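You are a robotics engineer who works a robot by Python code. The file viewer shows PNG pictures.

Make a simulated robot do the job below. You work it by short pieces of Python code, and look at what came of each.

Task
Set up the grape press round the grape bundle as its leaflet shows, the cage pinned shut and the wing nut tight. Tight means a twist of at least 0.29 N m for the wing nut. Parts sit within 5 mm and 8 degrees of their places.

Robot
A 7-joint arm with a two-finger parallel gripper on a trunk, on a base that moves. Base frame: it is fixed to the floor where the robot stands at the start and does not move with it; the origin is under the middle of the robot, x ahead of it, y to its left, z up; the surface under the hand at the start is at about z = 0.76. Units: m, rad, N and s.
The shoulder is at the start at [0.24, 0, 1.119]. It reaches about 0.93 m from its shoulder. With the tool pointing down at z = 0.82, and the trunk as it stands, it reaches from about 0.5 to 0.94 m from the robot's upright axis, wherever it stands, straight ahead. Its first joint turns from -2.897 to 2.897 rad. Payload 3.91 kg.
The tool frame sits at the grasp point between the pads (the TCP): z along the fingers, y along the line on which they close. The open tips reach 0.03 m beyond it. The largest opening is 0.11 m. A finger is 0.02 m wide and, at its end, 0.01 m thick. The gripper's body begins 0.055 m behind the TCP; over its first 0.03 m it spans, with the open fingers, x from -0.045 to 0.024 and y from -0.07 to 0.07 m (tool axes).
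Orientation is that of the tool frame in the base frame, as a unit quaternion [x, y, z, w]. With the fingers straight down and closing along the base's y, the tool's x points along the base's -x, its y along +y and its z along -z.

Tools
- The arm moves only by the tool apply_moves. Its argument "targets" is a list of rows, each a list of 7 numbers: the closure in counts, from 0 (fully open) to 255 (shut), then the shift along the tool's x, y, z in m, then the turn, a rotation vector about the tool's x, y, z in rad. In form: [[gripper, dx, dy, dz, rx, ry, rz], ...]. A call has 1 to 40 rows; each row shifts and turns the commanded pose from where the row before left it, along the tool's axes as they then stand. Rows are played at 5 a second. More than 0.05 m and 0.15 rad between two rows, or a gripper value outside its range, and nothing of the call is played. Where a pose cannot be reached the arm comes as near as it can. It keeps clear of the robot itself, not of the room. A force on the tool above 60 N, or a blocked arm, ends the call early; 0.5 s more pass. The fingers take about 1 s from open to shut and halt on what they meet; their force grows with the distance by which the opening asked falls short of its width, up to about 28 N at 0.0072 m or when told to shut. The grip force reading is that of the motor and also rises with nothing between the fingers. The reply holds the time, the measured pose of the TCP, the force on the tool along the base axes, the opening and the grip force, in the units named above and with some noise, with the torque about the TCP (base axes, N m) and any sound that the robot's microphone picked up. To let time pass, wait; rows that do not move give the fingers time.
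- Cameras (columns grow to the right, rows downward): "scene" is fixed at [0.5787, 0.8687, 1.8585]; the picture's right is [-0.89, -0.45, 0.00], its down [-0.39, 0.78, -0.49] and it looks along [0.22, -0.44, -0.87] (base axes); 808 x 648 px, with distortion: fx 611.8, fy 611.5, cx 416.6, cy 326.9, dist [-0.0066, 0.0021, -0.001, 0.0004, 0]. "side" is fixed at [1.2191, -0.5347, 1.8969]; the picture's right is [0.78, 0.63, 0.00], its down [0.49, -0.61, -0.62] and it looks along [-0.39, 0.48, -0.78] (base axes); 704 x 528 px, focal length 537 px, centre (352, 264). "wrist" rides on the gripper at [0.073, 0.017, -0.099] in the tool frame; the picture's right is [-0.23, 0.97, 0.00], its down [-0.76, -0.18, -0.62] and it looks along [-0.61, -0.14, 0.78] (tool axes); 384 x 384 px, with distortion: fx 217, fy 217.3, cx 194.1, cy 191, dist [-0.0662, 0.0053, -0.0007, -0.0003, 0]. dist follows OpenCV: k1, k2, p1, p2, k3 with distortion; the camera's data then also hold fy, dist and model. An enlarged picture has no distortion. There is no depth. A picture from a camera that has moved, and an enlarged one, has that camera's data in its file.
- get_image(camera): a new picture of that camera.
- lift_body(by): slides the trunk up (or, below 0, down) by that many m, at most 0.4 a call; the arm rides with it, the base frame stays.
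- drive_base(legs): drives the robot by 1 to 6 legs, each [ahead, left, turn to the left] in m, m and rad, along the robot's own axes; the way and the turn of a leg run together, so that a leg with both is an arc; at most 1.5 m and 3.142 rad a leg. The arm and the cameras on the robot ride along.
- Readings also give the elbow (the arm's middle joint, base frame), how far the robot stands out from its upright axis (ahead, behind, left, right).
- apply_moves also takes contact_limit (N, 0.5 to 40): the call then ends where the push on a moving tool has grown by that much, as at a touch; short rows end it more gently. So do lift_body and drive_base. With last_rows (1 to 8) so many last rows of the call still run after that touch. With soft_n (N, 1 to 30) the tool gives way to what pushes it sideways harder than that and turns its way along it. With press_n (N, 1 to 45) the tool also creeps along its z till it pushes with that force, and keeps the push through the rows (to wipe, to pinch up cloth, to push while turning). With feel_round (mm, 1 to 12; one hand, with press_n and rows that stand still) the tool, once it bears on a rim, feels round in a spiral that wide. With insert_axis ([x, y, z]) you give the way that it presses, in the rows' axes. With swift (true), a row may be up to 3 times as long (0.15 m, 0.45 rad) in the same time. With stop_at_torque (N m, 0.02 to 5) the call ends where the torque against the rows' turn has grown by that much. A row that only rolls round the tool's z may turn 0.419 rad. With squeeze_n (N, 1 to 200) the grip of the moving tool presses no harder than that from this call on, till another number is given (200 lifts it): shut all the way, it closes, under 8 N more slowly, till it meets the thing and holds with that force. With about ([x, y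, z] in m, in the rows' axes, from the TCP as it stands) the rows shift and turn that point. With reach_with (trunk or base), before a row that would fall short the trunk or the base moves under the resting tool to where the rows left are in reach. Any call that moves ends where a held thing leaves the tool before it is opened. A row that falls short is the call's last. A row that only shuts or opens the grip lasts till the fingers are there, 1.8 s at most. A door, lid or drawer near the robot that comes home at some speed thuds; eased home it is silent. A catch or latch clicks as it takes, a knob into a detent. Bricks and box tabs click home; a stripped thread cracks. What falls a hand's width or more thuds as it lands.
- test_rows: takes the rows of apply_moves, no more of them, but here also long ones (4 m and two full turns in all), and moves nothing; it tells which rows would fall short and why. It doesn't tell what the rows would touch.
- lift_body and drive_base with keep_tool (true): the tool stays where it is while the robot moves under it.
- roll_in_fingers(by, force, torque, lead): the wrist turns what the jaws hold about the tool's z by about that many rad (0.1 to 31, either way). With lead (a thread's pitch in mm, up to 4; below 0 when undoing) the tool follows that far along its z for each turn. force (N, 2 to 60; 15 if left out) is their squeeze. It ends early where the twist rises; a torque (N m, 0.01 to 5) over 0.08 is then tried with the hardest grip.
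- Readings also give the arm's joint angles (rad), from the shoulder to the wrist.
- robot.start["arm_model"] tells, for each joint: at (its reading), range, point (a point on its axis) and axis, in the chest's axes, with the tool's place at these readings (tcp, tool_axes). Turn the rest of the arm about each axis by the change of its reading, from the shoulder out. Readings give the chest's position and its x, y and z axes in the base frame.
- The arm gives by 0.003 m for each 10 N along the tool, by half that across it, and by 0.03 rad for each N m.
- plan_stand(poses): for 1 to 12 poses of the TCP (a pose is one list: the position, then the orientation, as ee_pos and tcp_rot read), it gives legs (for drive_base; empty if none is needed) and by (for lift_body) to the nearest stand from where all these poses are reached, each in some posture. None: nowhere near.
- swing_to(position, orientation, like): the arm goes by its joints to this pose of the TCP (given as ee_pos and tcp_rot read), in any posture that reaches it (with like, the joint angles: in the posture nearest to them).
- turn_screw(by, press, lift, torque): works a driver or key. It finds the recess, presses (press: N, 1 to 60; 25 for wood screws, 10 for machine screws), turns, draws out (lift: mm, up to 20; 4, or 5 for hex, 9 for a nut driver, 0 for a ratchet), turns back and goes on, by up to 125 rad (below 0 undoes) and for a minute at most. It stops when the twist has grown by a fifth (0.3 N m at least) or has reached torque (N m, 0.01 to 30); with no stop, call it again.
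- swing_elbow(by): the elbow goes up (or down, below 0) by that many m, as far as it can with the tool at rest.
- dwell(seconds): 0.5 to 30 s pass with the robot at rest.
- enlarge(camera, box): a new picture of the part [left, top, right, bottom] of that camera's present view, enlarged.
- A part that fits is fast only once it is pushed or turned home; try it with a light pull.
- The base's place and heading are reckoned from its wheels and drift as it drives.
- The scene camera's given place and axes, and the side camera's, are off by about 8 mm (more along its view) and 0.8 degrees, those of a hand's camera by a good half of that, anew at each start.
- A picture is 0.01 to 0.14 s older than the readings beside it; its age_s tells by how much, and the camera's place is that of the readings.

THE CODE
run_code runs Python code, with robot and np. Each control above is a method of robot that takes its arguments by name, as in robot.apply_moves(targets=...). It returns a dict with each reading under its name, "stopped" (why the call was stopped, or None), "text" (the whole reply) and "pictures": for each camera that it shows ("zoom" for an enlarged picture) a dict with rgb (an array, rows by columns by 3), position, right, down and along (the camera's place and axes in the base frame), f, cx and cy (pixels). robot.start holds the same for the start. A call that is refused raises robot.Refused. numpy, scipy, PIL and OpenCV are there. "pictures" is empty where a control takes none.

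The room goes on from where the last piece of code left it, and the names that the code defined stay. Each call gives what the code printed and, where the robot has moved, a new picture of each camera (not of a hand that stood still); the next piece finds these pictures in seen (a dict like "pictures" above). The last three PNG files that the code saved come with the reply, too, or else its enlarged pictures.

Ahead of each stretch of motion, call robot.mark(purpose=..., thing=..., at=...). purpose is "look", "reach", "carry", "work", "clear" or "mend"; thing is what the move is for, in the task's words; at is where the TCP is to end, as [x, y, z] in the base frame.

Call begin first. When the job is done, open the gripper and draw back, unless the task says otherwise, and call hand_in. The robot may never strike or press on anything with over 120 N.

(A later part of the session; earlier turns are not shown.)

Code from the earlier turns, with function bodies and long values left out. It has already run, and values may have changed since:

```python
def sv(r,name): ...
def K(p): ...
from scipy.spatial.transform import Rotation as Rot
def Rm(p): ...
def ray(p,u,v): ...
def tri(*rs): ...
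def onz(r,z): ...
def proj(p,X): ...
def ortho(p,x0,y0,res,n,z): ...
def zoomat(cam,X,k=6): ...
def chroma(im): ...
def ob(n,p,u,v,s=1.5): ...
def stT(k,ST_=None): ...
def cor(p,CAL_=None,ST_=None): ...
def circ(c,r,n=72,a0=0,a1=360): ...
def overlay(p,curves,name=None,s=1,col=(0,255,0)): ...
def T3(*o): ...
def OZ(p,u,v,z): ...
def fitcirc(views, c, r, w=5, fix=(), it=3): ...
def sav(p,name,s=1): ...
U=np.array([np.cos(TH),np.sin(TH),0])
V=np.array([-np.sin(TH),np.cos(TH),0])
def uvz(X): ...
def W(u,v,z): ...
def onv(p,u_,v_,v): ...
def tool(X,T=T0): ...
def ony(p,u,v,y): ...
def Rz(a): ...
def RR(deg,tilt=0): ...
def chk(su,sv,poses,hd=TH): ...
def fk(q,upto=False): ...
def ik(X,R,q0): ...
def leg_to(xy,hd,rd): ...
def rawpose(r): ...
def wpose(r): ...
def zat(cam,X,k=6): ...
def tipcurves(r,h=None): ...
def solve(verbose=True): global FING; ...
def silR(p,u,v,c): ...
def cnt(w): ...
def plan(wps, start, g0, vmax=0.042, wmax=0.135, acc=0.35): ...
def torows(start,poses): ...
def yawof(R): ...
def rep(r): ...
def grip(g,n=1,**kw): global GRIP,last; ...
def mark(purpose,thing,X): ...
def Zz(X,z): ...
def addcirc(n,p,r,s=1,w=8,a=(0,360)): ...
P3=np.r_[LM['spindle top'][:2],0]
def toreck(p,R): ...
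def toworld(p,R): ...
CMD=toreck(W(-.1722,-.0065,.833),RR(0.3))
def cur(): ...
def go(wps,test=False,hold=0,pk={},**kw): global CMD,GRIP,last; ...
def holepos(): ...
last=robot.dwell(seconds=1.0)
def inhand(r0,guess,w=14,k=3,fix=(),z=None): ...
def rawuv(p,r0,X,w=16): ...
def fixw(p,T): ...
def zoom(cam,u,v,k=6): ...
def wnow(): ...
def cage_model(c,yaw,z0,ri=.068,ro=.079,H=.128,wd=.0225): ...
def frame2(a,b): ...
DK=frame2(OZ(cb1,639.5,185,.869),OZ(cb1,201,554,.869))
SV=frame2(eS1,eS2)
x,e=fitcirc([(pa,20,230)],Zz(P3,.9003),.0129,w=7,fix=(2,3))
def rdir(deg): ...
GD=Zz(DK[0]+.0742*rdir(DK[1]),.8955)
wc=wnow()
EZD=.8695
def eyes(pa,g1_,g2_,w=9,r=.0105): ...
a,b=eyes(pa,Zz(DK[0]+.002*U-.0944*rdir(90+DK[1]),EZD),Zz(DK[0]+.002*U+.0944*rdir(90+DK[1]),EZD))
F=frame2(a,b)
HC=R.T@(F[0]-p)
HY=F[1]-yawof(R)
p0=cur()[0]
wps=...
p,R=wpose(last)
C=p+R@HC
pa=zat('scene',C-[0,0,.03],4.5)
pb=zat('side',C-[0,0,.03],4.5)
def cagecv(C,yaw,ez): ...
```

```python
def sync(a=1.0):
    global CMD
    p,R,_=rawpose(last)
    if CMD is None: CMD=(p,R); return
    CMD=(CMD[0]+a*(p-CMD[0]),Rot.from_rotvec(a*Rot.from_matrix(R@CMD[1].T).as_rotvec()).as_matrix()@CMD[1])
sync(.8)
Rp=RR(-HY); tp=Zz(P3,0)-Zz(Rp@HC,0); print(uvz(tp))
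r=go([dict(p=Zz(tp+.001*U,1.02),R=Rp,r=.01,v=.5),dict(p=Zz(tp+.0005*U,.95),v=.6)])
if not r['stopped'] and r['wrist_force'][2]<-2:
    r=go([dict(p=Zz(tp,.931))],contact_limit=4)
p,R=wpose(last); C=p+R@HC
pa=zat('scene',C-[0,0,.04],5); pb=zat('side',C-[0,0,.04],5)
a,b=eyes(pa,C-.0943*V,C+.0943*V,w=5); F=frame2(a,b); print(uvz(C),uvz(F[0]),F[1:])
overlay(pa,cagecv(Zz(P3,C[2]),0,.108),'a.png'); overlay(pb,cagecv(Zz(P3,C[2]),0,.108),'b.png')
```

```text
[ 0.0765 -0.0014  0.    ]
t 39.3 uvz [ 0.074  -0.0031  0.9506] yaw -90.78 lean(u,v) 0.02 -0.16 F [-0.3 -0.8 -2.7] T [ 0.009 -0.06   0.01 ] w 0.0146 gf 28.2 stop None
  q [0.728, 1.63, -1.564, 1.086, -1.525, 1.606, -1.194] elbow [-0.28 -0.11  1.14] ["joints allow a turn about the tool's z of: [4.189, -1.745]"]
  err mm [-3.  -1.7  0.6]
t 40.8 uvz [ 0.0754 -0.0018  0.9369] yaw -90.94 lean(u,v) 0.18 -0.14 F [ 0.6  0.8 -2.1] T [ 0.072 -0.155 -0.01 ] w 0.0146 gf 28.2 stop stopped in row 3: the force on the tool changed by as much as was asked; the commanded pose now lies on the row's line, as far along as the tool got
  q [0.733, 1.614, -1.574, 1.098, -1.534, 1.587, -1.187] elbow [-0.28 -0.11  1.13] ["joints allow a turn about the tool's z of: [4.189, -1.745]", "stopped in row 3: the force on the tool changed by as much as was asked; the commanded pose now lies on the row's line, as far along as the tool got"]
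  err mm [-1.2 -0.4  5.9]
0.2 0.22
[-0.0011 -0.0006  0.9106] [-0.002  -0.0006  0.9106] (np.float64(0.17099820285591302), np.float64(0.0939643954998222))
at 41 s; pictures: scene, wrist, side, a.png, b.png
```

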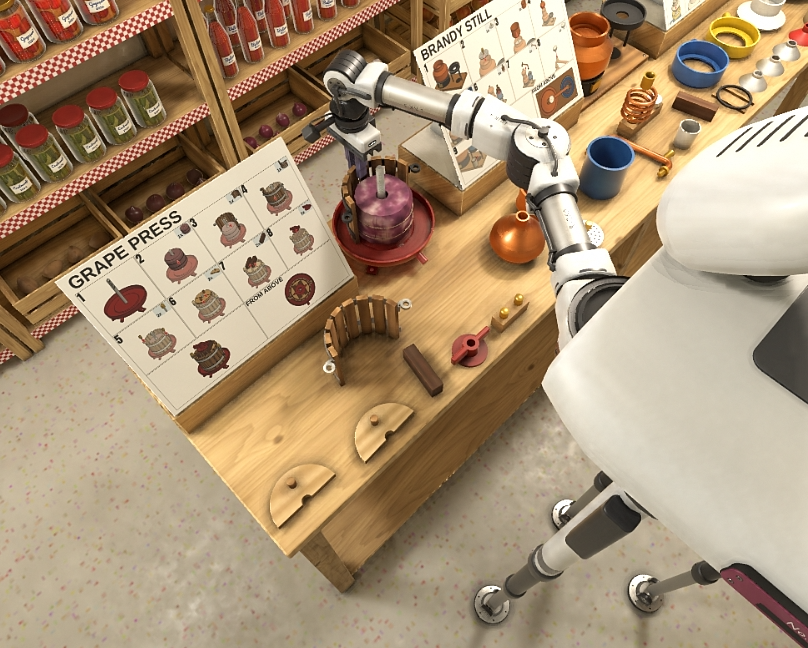

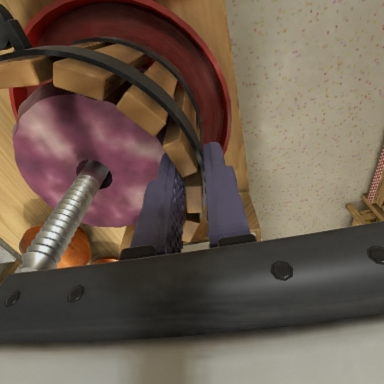

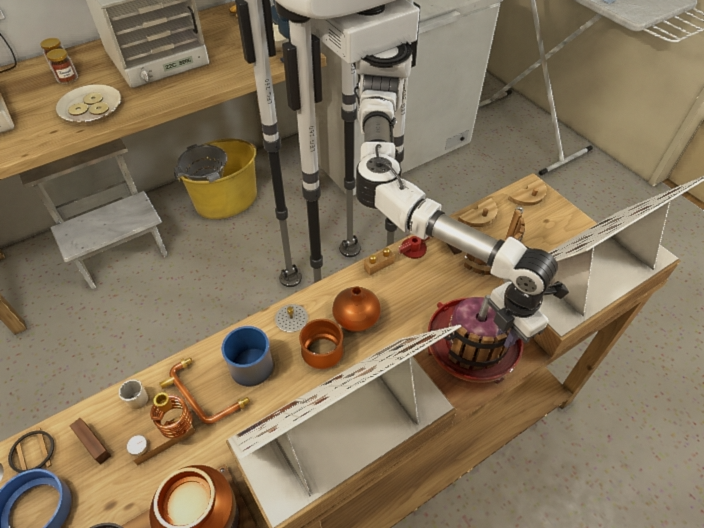

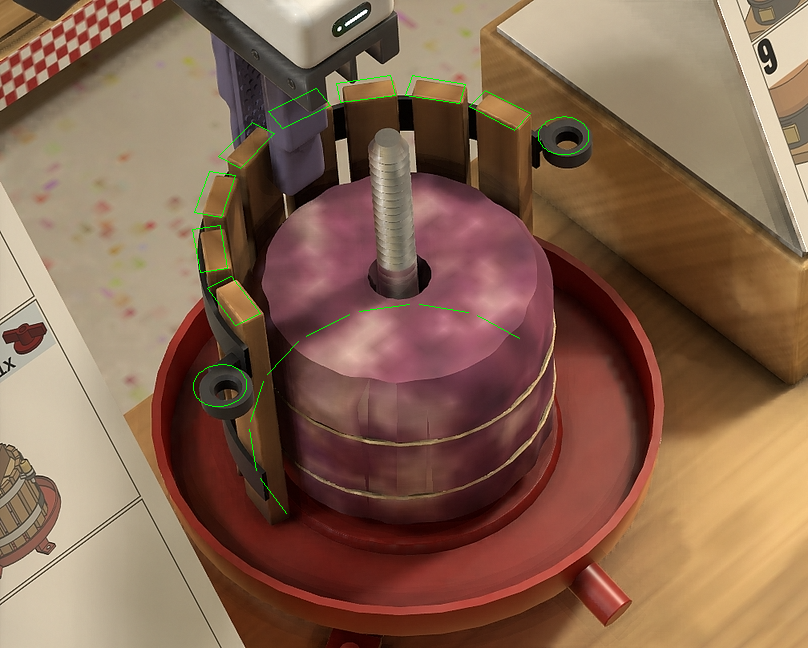

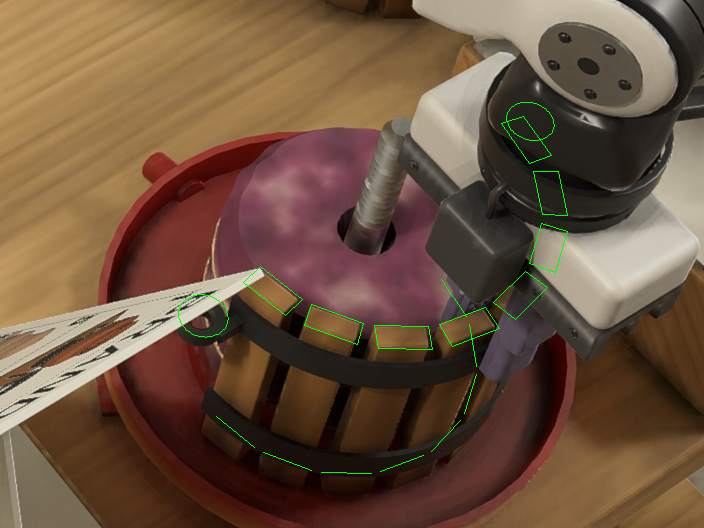

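```python
sync()
go([dict(p=cur()[0]+.0018*U+.0006*V-[0,0,.0012],v=.1)],hold=2)
p,R=wpose(last); C=p+R@HC
pa=zat('scene',C,6)
a,b=eyes(pa,C-.0943*V,C+.0943*V,w=5); F=frame2(a,b); print(uvz(C),uvz(F[0]),F[1:])
pb=zat('side',C-[0,0,.04],6)
overlay(pa,cagecv(Zz(P3,C[2]),0,.108),'a.png'); overlay(pb,cagecv(Zz(P3,C[2]),0,.108),'b.png')
```

```text
t 41.4 uvz [ 0.0759 -0.0016  0.9363] yaw -90.78 lean(u,v) -0.14 -0.18 F [-0.4  0.4 -0.2] T [ 0.038  0.012 -0.01 ] w 0.0146 gf 27.9 stop None
  q [0.723, 1.614, -1.576, 1.08, -1.532, 1.59, -1.196] elbow [-0.27 -0.1   1.14] ['mean force: [-0.78, 0.12, -0.63]', "joints allow a turn about the tool's z of: [4.189, -1.745]"]
  err mm [-1.2 -0.4  0.6]
0.25 0.26
[-0.0006 -0.0007  0.9104] [-0.0003 -0.001   0.9104] (np.float64(0.3230172516157831), np.float64(0.09411401298531999))
at 41 s; pictures: scene, wrist, side, a.png, b.png
```

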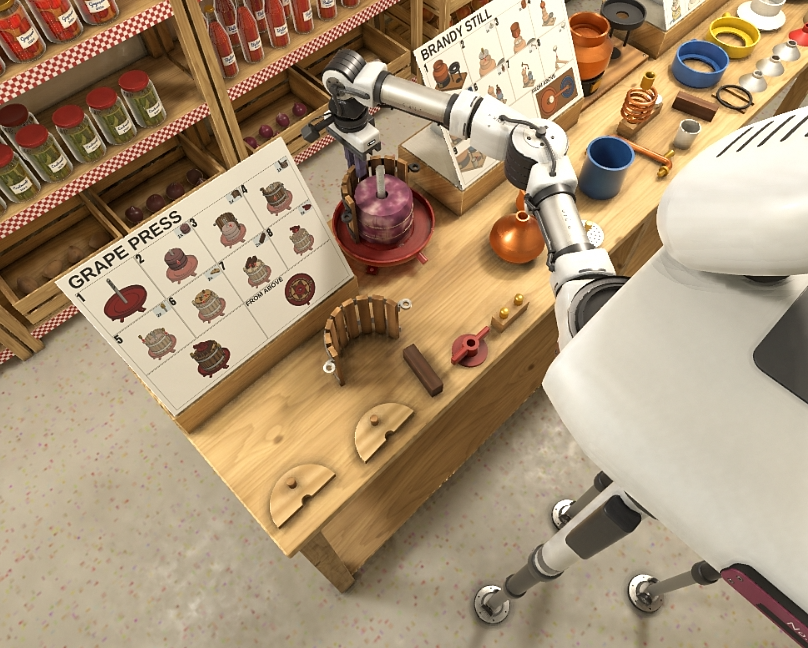

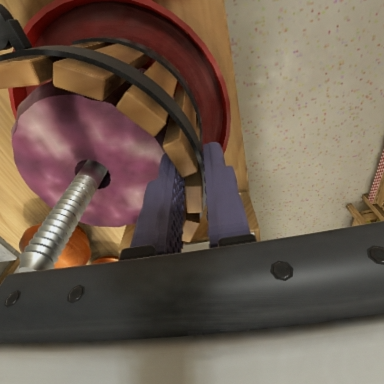

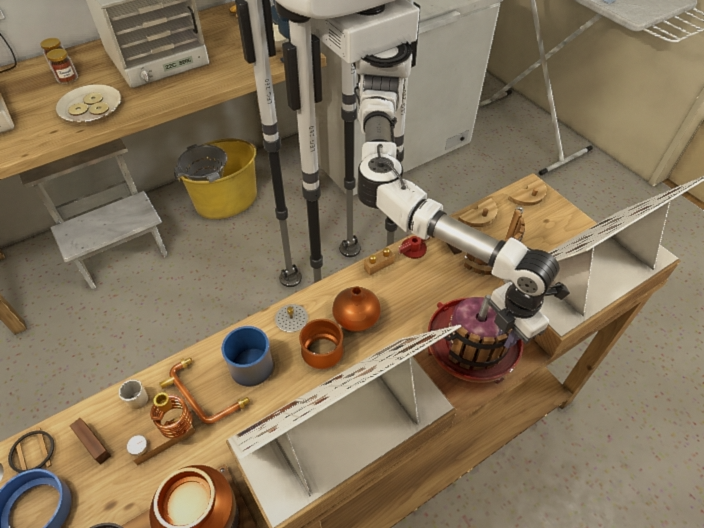

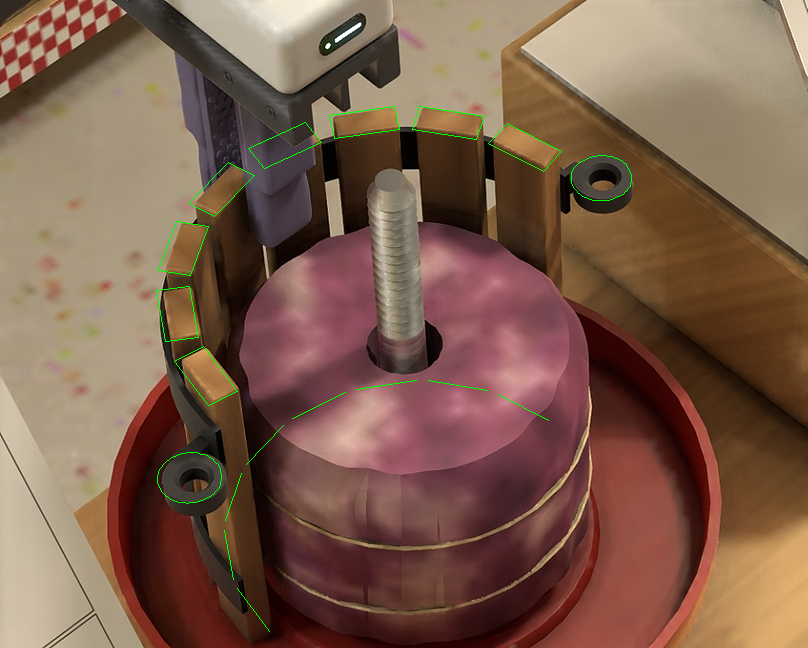

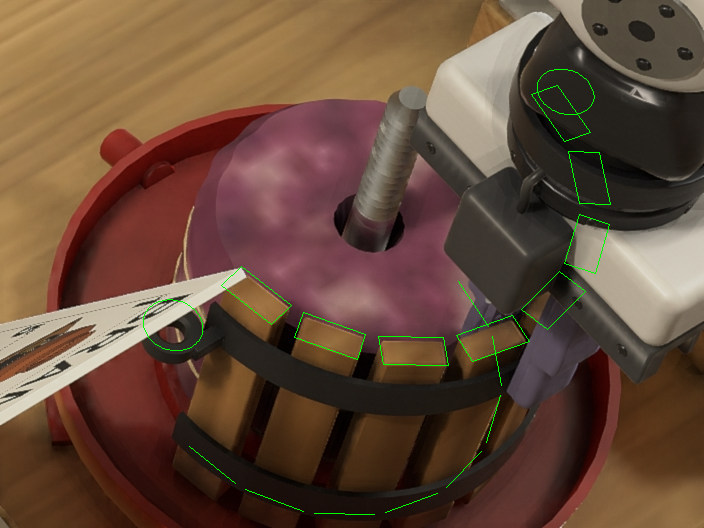

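```python
mark('clear','dark cage half',W(.076,0,1.02))
grip(cnt(.036))
GS=Zz(SV[0]+.0750*rdir(SV[1]),.8955)
p0=cur()[0]
wps=[dict(p=Zz(p0,1.03),r=.035),dict(p=W(-.13,.03,1.04),r=.08),dict(p=Zz(GS,.985),R=RR(-90+SV[1]),g=cnt(.04),r=.05),dict(p=GS,v=.6)]
mark('reach','silver cage half',GS)
go(wps)
pa=zat('scene',W(0,0,.91),6)
a,b=eyes(pa,W(0,-.0943,.9102),W(0,.0943,.9102),w=5); FD=frame2(a,b); print('dark',uvz(FD[0]),FD[1:])
wc=wnow(); overlay(wc,cage_model(SV[0],SV[1],.7615)+tipcurves(last),'a.png',2); sav(pa,'b.png')
```

```text
t 42.2 uvz [ 0.076  -0.0016  0.9363] yaw -90.78 lean(u,v) -0.14 -0.18 F [ 0.8 -0.3 -0.3] T [-0.007 -0.044 -0.02 ] w 0.0364 gf 0.1 stop None
  q [0.723, 1.614, -1.576, 1.08, -1.532, 1.59, -1.196] elbow [-0.27 -0.1   1.14] ['mean force: [-0.32, -0.15, -0.26]', "joints allow a turn about the tool's z of: [4.189, -1.745]"]
t 46.0 uvz [-0.1367  0.2273  0.896 ] yaw -89.80 lean(u,v) -0.09 0.07 F [-0.2 -0.6 -0.6] T [ 0.025 -0.013  0.02 ] w 0.0391 gf 0.1 stop None
  q [0.747, 1.634, -1.66, 2.009, -1.548, 1.464, -0.311] elbow [-0.28 -0.11  1.14] ["joints allow a turn about the tool's z of: [3.316, -2.618]"]
  err mm [ 0.1 -2.2  0.5]
0.24 1.5
dark [-0.0005 -0.0018  0.9102] (np.float64(-0.13572010245375477), np.float64(0.09323996026008138))
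at 46 s; pictures: scene, wrist, side, a.png, b.png
```

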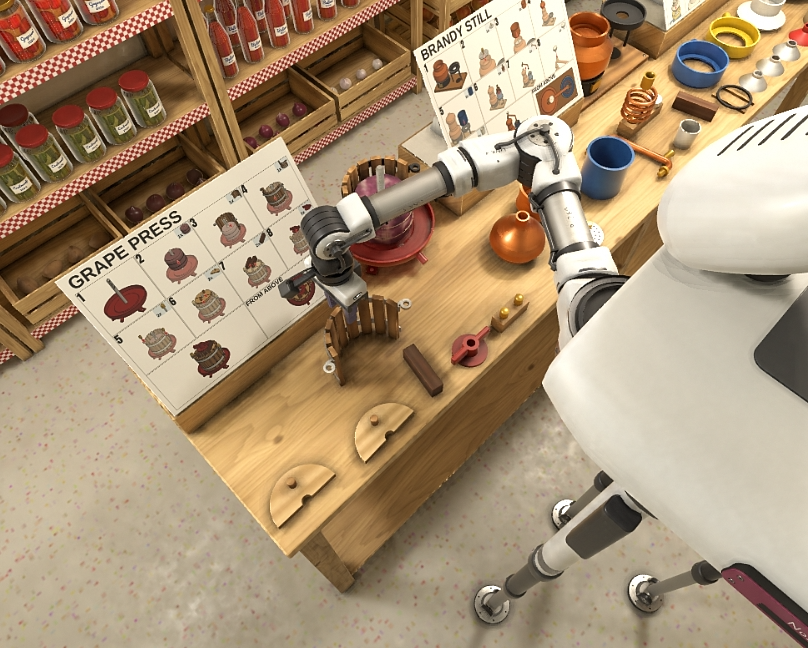

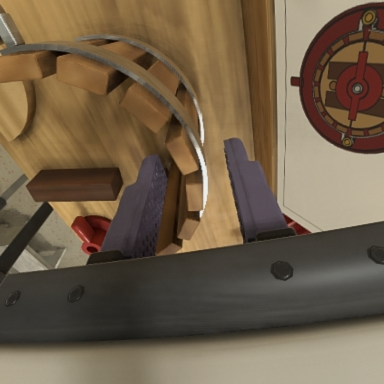

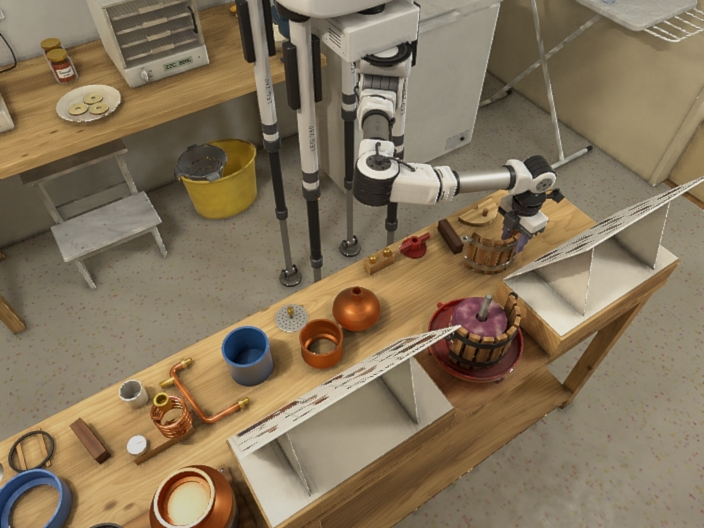

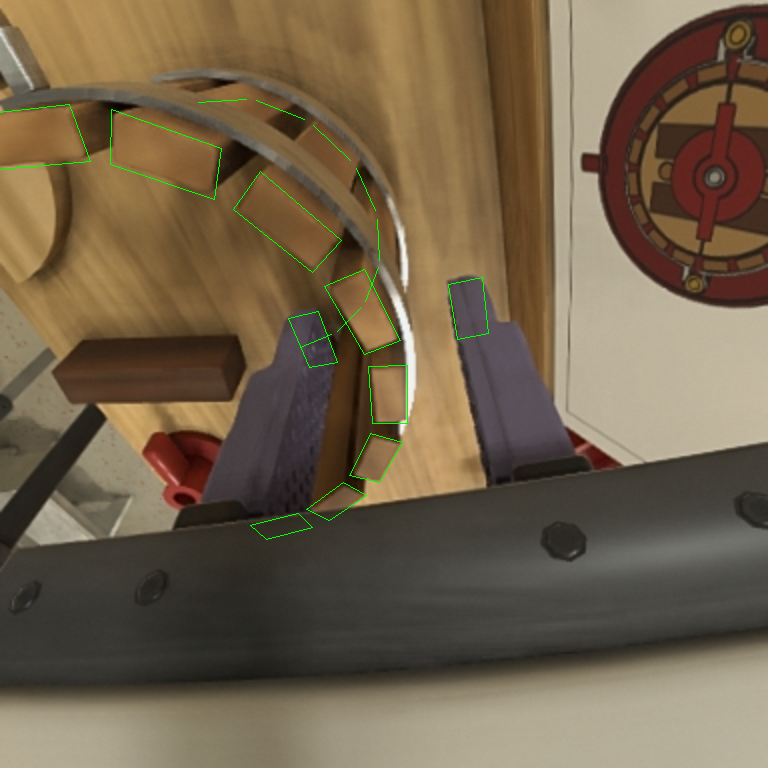

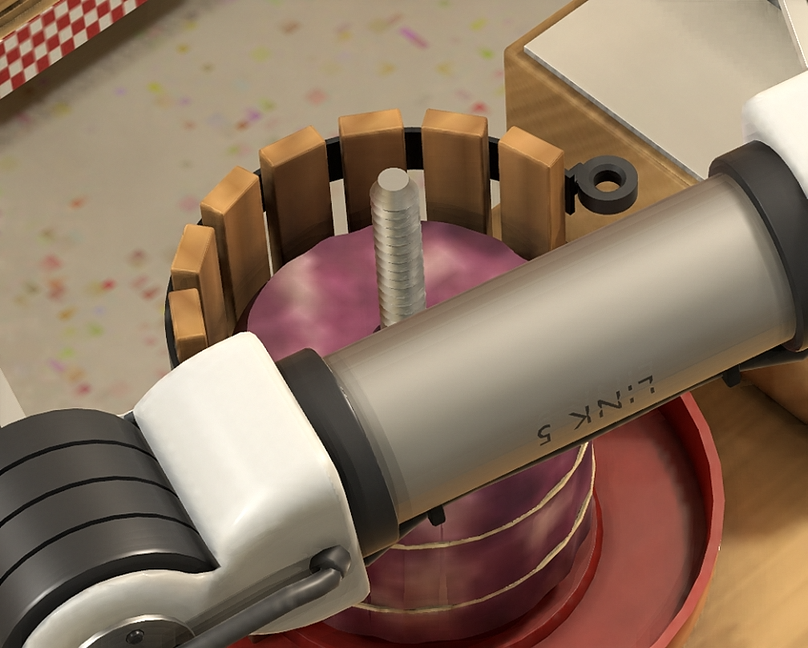

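```python
print(uvz(a)); sync(.5)
grip(255)
pa=zat('scene',SV[0],6); EZS=.8786
a,b=eyes(pa,Zz(SV[0]-.0943*rdir(90+SV[1]),EZS),Zz(SV[0]+.0943*rdir(90+SV[1]),EZS),w=9)
F=frame2(a,b); print(uvz(F[0]),F[1:]); overlay(pa,[circ(a,.0105),circ(b,.0105)],'c.png')
p,R=wpose(last); HC=R.T@(F[0]-p); HY=F[1]-yawof(R); print(HC,HY)
Rp=RR(-180-HY); tp=Zz(P3,0)-Zz(Rp@HC,0); print(uvz(tp))
p0=cur()[0]
wps=[dict(p=Zz(p0-.02*U,.98),R=RR(-95),r=.04),dict(p=W(-.22,.07,1.04),R=RR(-185),r=.07),dict(p=W(-.18,0,1.048),R=Rp,r=.04),dict(p=Zz(tp-.004*U,1.048),v=.7)]
go(wps,test=True)
```

```text
[-0.0007 -0.095   0.9102]
t 47.0 uvz [-0.1368  0.2273  0.8961] yaw -89.80 lean(u,v) 0.00 0.00 F [-0.8 -0.9  0.3] T [-0.029 -0.041  0.03 ] w 0.0144 gf 28.2 stop None
  q [0.749, 1.634, -1.66, 2.011, -1.55, 1.463, -0.309] elbow [-0.28 -0.11  1.14] ['mean force: [0.28, 0.03, -0.12]', "joints allow a turn about the tool's z of: [3.316, -2.618]"]
0.22 2.65
[-0.2106  0.2274  0.8786] (np.float64(0.5655312562246477), np.float64(0.09473457926919636))
[ 0.0003 -0.0738  0.0175] 90.36320470520127
[-0.0738  0.0008  0.    ]
30 every row is in reach
at 47 s; pictures: scene, wrist, side, c.png
```

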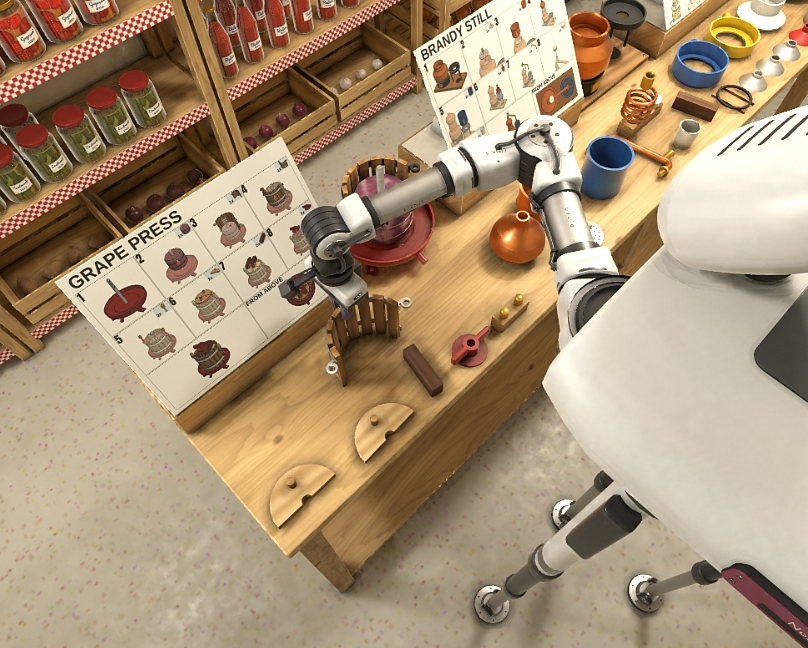

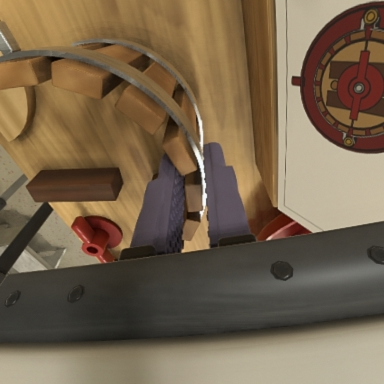

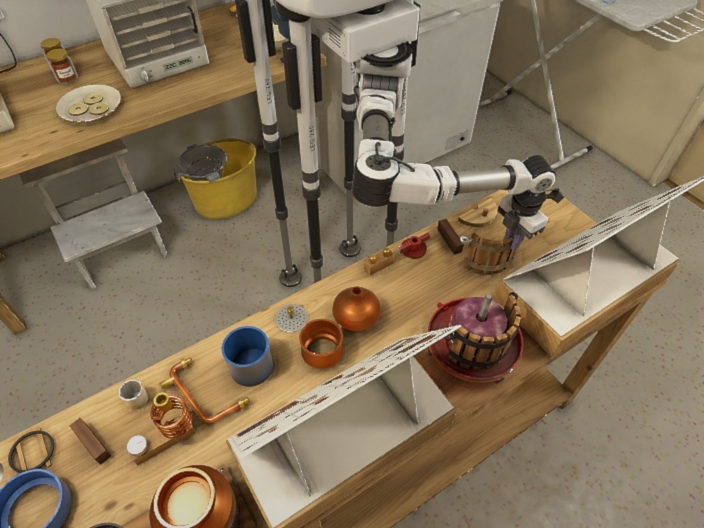

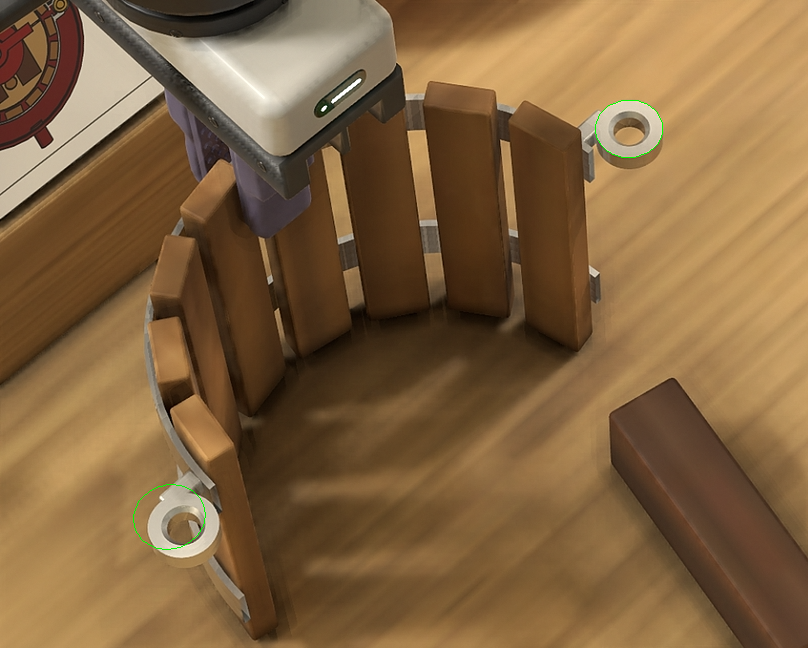

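```python
a,b=eyes(pa,OZ(pa,629,129,EZS),OZ(pa,183,522,EZS),w=4)
F=frame2(a,b); print(uvz(F[0]),F[1:])
p,R=wpose(last); HC=R.T@(F[0]-p); HY=F[1]-yawof(R); print(HC,HY)
Rp=RR(-180-HY+0.3); tp=W(-.0004,-.0009,0)-Zz(Rp@HC,0); print(uvz(tp))
p0=cur()[0]
wps=[dict(p=Zz(p0-.02*U,.98),R=RR(-95),r=.04),dict(p=W(-.22,.07,1.04),R=RR(-185),r=.07),dict(p=W(-.18,0,1.048),R=Rp,r=.04),dict(p=Zz(tp-.003*U,1.048),v=.7,r=.012),dict(p=Zz(tp-.003*U,.965),v=.6)]
go(wps,test=True)
mark('carry','silver cage half',Zz(tp,.936))
go(wps[:-1],pk=dict(acc=.3),hold=1)
p,R=wpose(last); C=p+R@HC
pa=zat('scene',C-[0,0,.05],4.5); pb=zat('side',C-[0,0,.05],4.5)
print(uvz(C),yawof(R)+HY); overlay(pa,cagecv(C,yawof(R)+HY,.117),'a.png'); overlay(pb,cagecv(C,yawof(R)+HY,.117),'b.png')
```

```text
0.23 0.13
[-0.2131  0.2268  0.8786] (np.float64(2.091790711973387), np.float64(0.09419646053705756))
[-0.0003 -0.0763  0.0175] 91.88946416095001
[-0.0766  0.0009  0.    ]
33 every row is in reach
t 53.7 uvz [-0.0808  0.0014  1.0498] yaw 88.55 lean(u,v) -0.16 -0.02 F [-0.3 -0.1 -3.6] T [ 0.013  0.12  -0.01 ] w 0.0141 gf 27.7 stop None
  q [1.141, 1.901, -1.499, 1.742, -1.232, 1.585, 2.213] elbow [-0.39 -0.19  1.24] ["joints allow a turn about the tool's z of: [0.873, -5.236]"]
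  err mm [-1.1  0.4  1.8]
[-0.0046 -0.0003  1.0321] 180.43955498004343
at 54 s; pictures: scene, wrist, side, a.png, b.png
```

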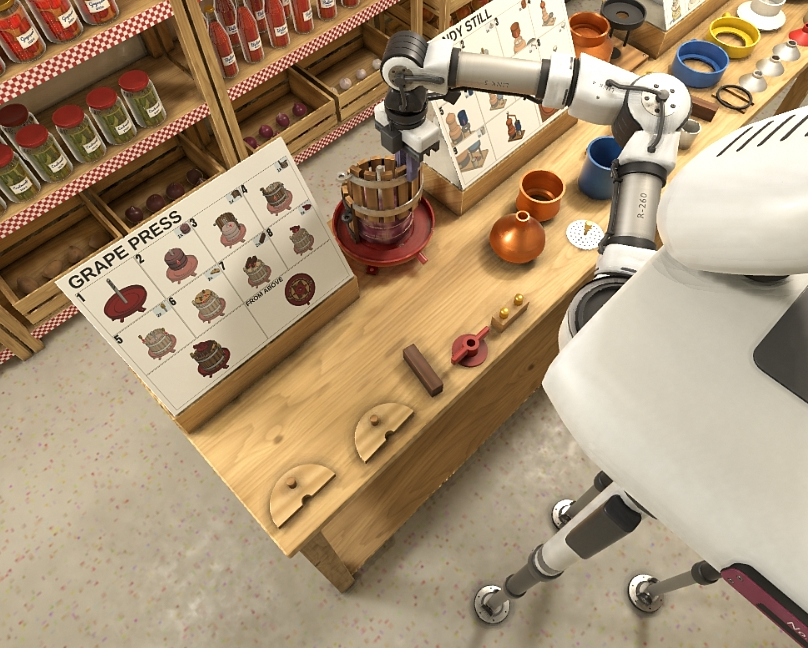

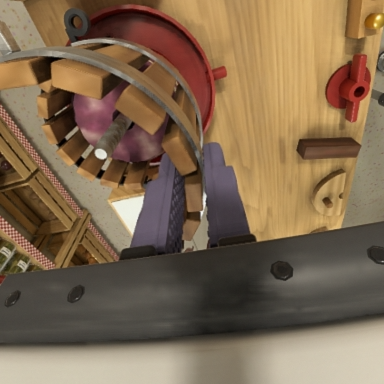

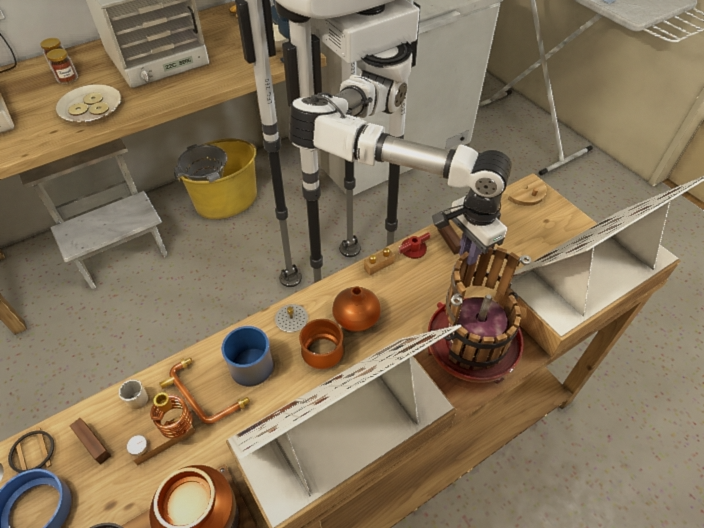

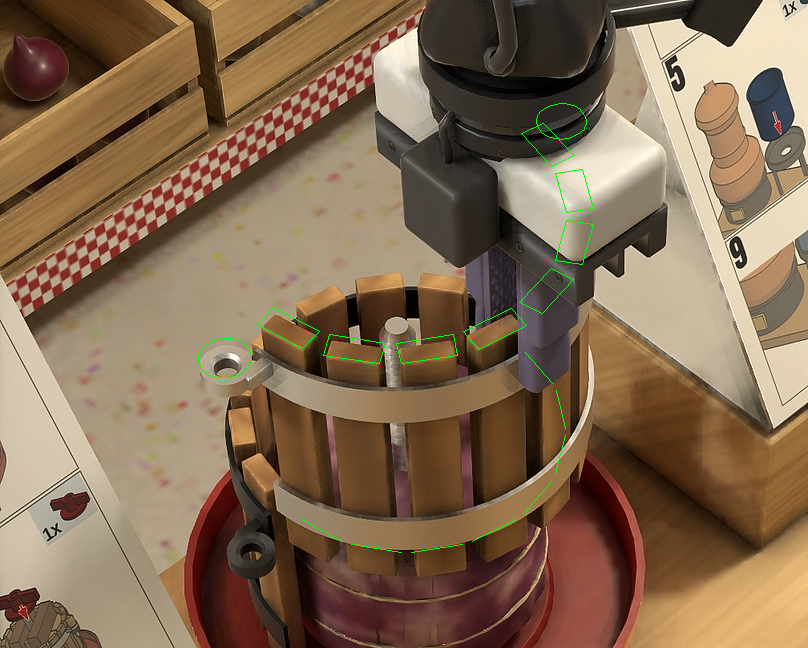

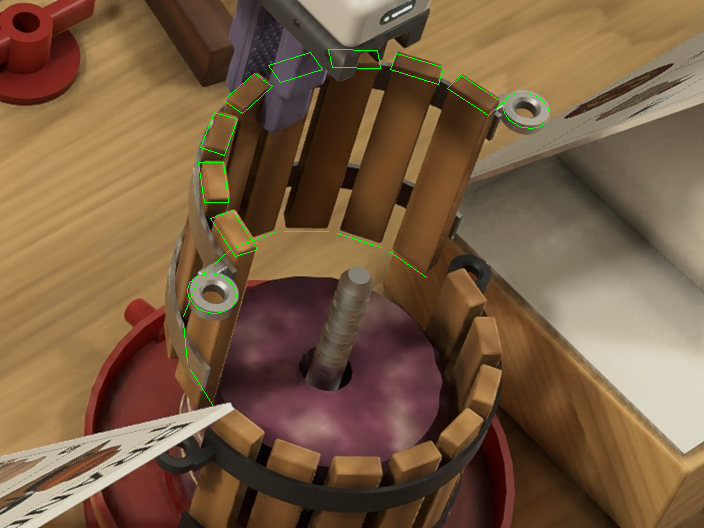

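```python
sync(.6)
t1=tp-.003*U-.0004*V
r=go([dict(p=Zz(t1,1.0),R=Rp)],contact_limit=3)
if not r['stopped']:
    r=go([dict(p=Zz(t1,.955),v=.6,r=.008),dict(p=Zz(tp-.0005*U-.0004*V,.9415),v=.3)],hold=1)
p,R=wpose(last); C=p+R@HC
pa=zat('scene',C,6); pb=zat('side',C,6); wc=wnow()
print(uvz(C),yawof(R)+HY); overlay(pa,cagecv(C,yawof(R)+HY,.117)[:2],'a.png'); overlay(pb,cagecv(C,yawof(R)+HY,.117)[:2],'b.png')
```

```text
t 56.0 uvz [-0.0798  0.0023  0.9984] yaw 88.64 lean(u,v) -0.18 0.14 F [ 0.4  0.7 -3.5] T [0.007 0.044 0.   ] w 0.0141 gf 28.1 stop None
  q [1.14, 1.843, -1.576, 1.78, -1.302, 1.511, 2.231] elbow [-0.39 -0.2   1.22] ["joints allow a turn about the tool's z of: [0.873, -5.236]"]
  err mm [-0.2  1.8 -1.6]
t 57.2 uvz [-0.0767  0.0028  0.9414] yaw 88.80 lean(u,v) 0.37 -0.27 F [-0.1  1.3  0.2] T [-0.209 -0.164  0.   ] w 0.0142 gf 28.0 stop None
  q [1.122, 1.78, -1.67, 1.801, -1.396, 1.428, 2.255] elbow [-0.38 -0.2   1.19] ["joints allow a turn about the tool's z of: [0.873, -5.236]"]
  err mm [ 0.4  2.3 -0.1]
[-0.0003  0.0014  0.9244] 180.6920051651741
at 57 s; pictures: scene, wrist, side, a.png, b.png
```

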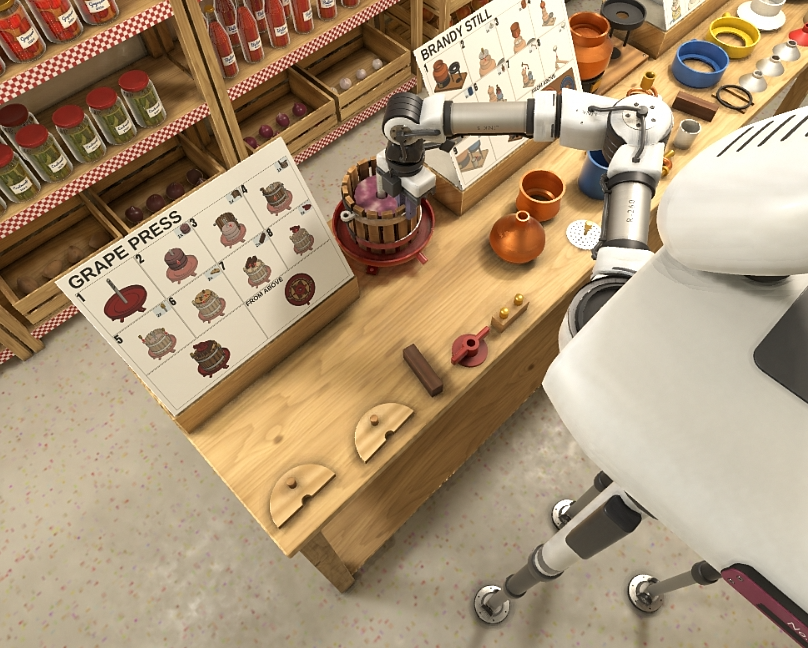

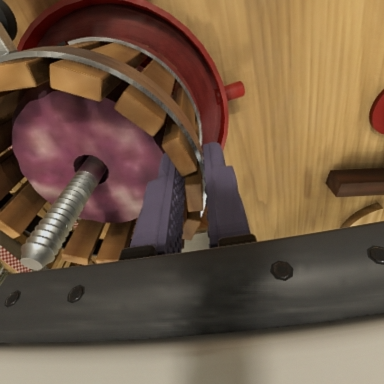

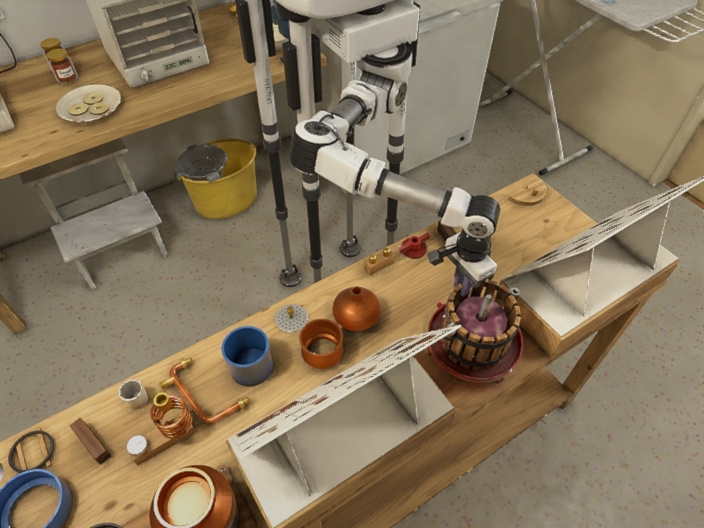

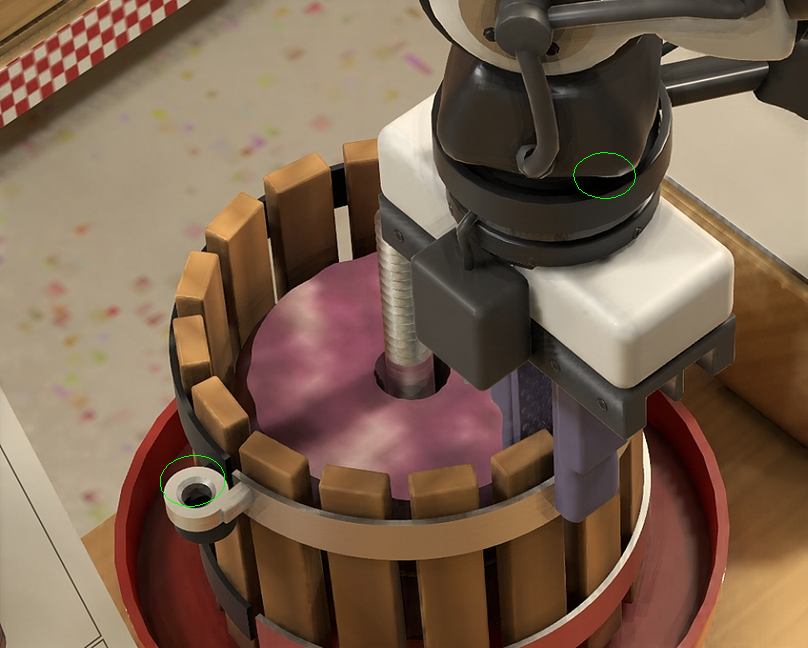

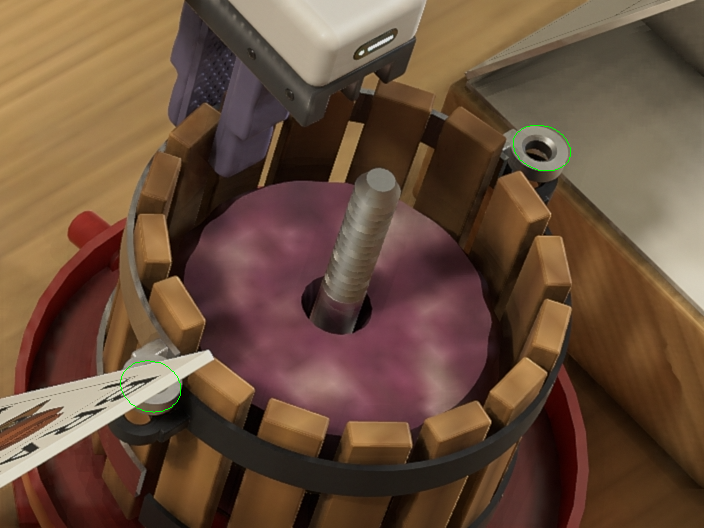

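```python
e=fitcirc([(pa,0,360),(pb,0,360)],T3((pa,195,487),(pb,541,148))[0],.0105,w=3,fix=(3,)); print(uvz(e[0][:3]),e[1],'model',uvz(C-.0943*rdir(90+yawof(R)+HY)))
w5=zat('wrist',W(0,-.0943,.92),3); overlay(w5,[circ(C+.0943*rdir(90+yawof(R)+HY),.0105),circ(W(-.0005,-.095,.9102),.0105)],'a.png',2)
pc=zat('scene',W(0,0,.82),6); overlay(pc,[circ(Zz(P3,.806),.065),circ(Zz(P3,.8005),.068)],'b.png')
pd=zat('side',W(0,0,.82),6); overlay(pd,[circ(Zz(P3,.806),.065),circ(Zz(P3,.8005),.079)],'c.png')
```

```text
[-0.0034  0.0967  0.9211] 0.68 model [-0.0015  0.0957  0.9244]
at 57 s; pictures: a.png, b.png, c.png
```

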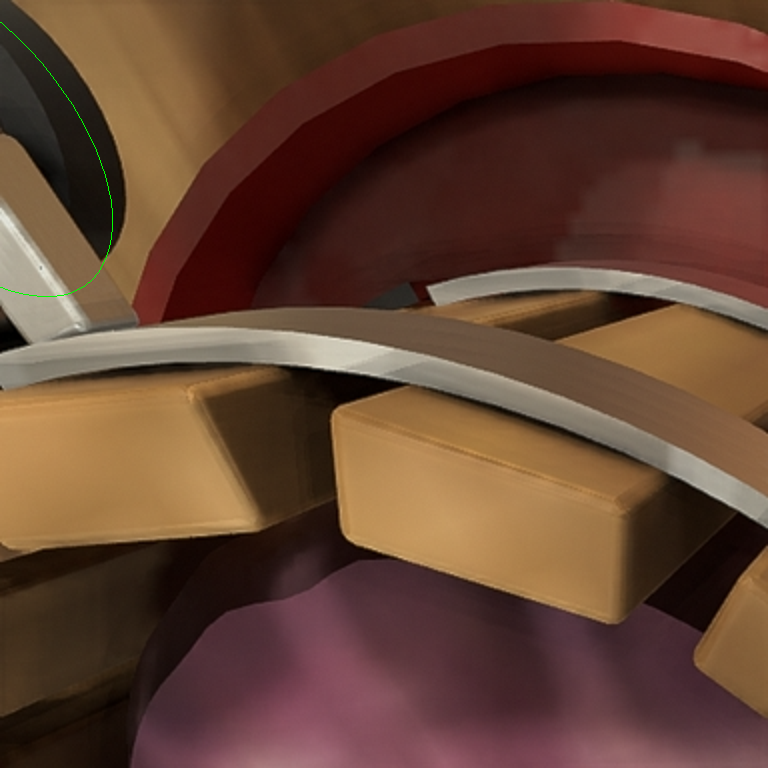

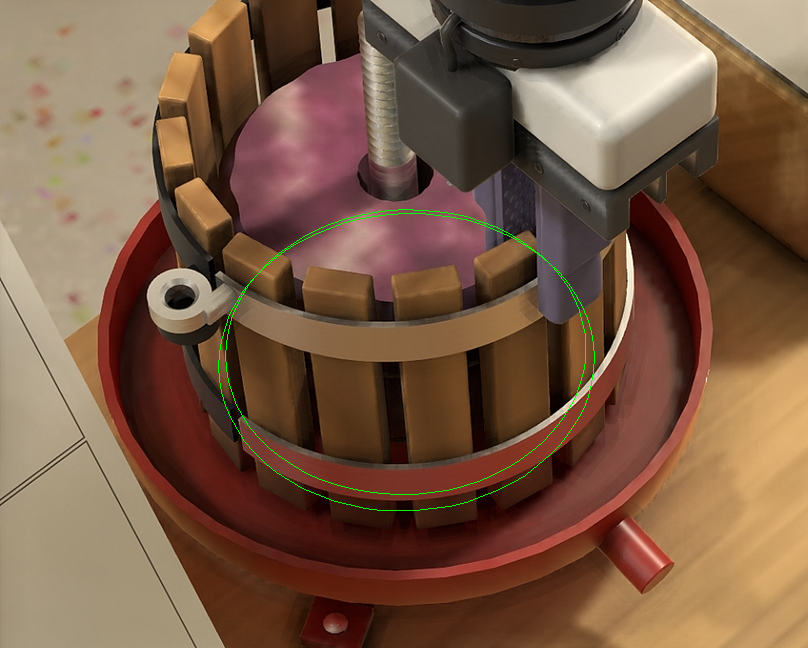

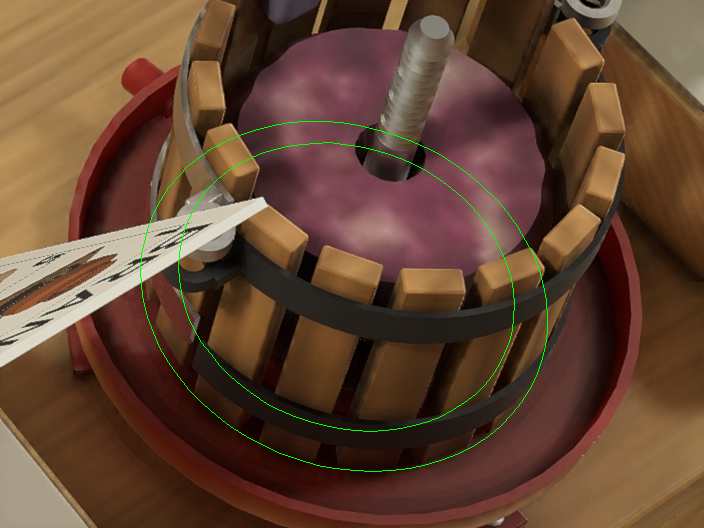

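```python
sync(.5)
p0=cur()[0]; print(uvz(p0))
t2=W(-.0758,-.0012,.9415)
go([dict(p=t2,R=RR(-180-HY+0.1),v=.08,r=.001),dict(p=Zz(t2,.9365),v=.08)],hold=2)
p,R=wpose(last); C=p+R@HC
def lefteye(z=.9193):
    global pa,pb
    X=W(0,.0943,z); pa=zat('scene',X-.06*V,6); pb=zat('side',X-.08*V,6)
    e=fitcirc([(pa,0,360),(pb,0,360)],X,.0105,w=7,fix=(3,),it=4); print('left eye',uvz(e[0][:3]),e[1]); return e[0][:3]
e=lefteye(); print('model',uvz(C-.0943*rdir(90+yawof(R)+HY)),uvz(C+.0943*rdir(90+yawof(R)+HY)))
cv_=[circ(e,.0105),circ(W(0,-.095,.9193),.0105)]
overlay(pa,cv_,'a.png'); overlay(pb,cv_,'b.png')
```

```text
[-0.0769  0.0017  0.9414]
t 58.2 uvz [-0.0763  0.0002  0.9375] yaw 88.07 lean(u,v) -0.30 0.37 F [-2.  -0.   1.9] T [0.155 0.072 0.03 ] w 0.0141 gf 28.3 stop None
  q [1.122, 1.77, -1.676, 1.784, -1.388, 1.429, 2.246] elbow [-0.38 -0.2   1.19] ['mean force: [-1.29, -0.27, 1.31]', "joints allow a turn about the tool's z of: [0.873, -5.236]"]
  err mm [-0.5  1.4  1. ]
left eye [0.0005 0.0939 0.9198] 2.48
model [-0.0001  0.0923  0.9196] [-0.0002 -0.0963  0.9196]
at 58 s; pictures: scene, wrist, side, a.png, b.png
```

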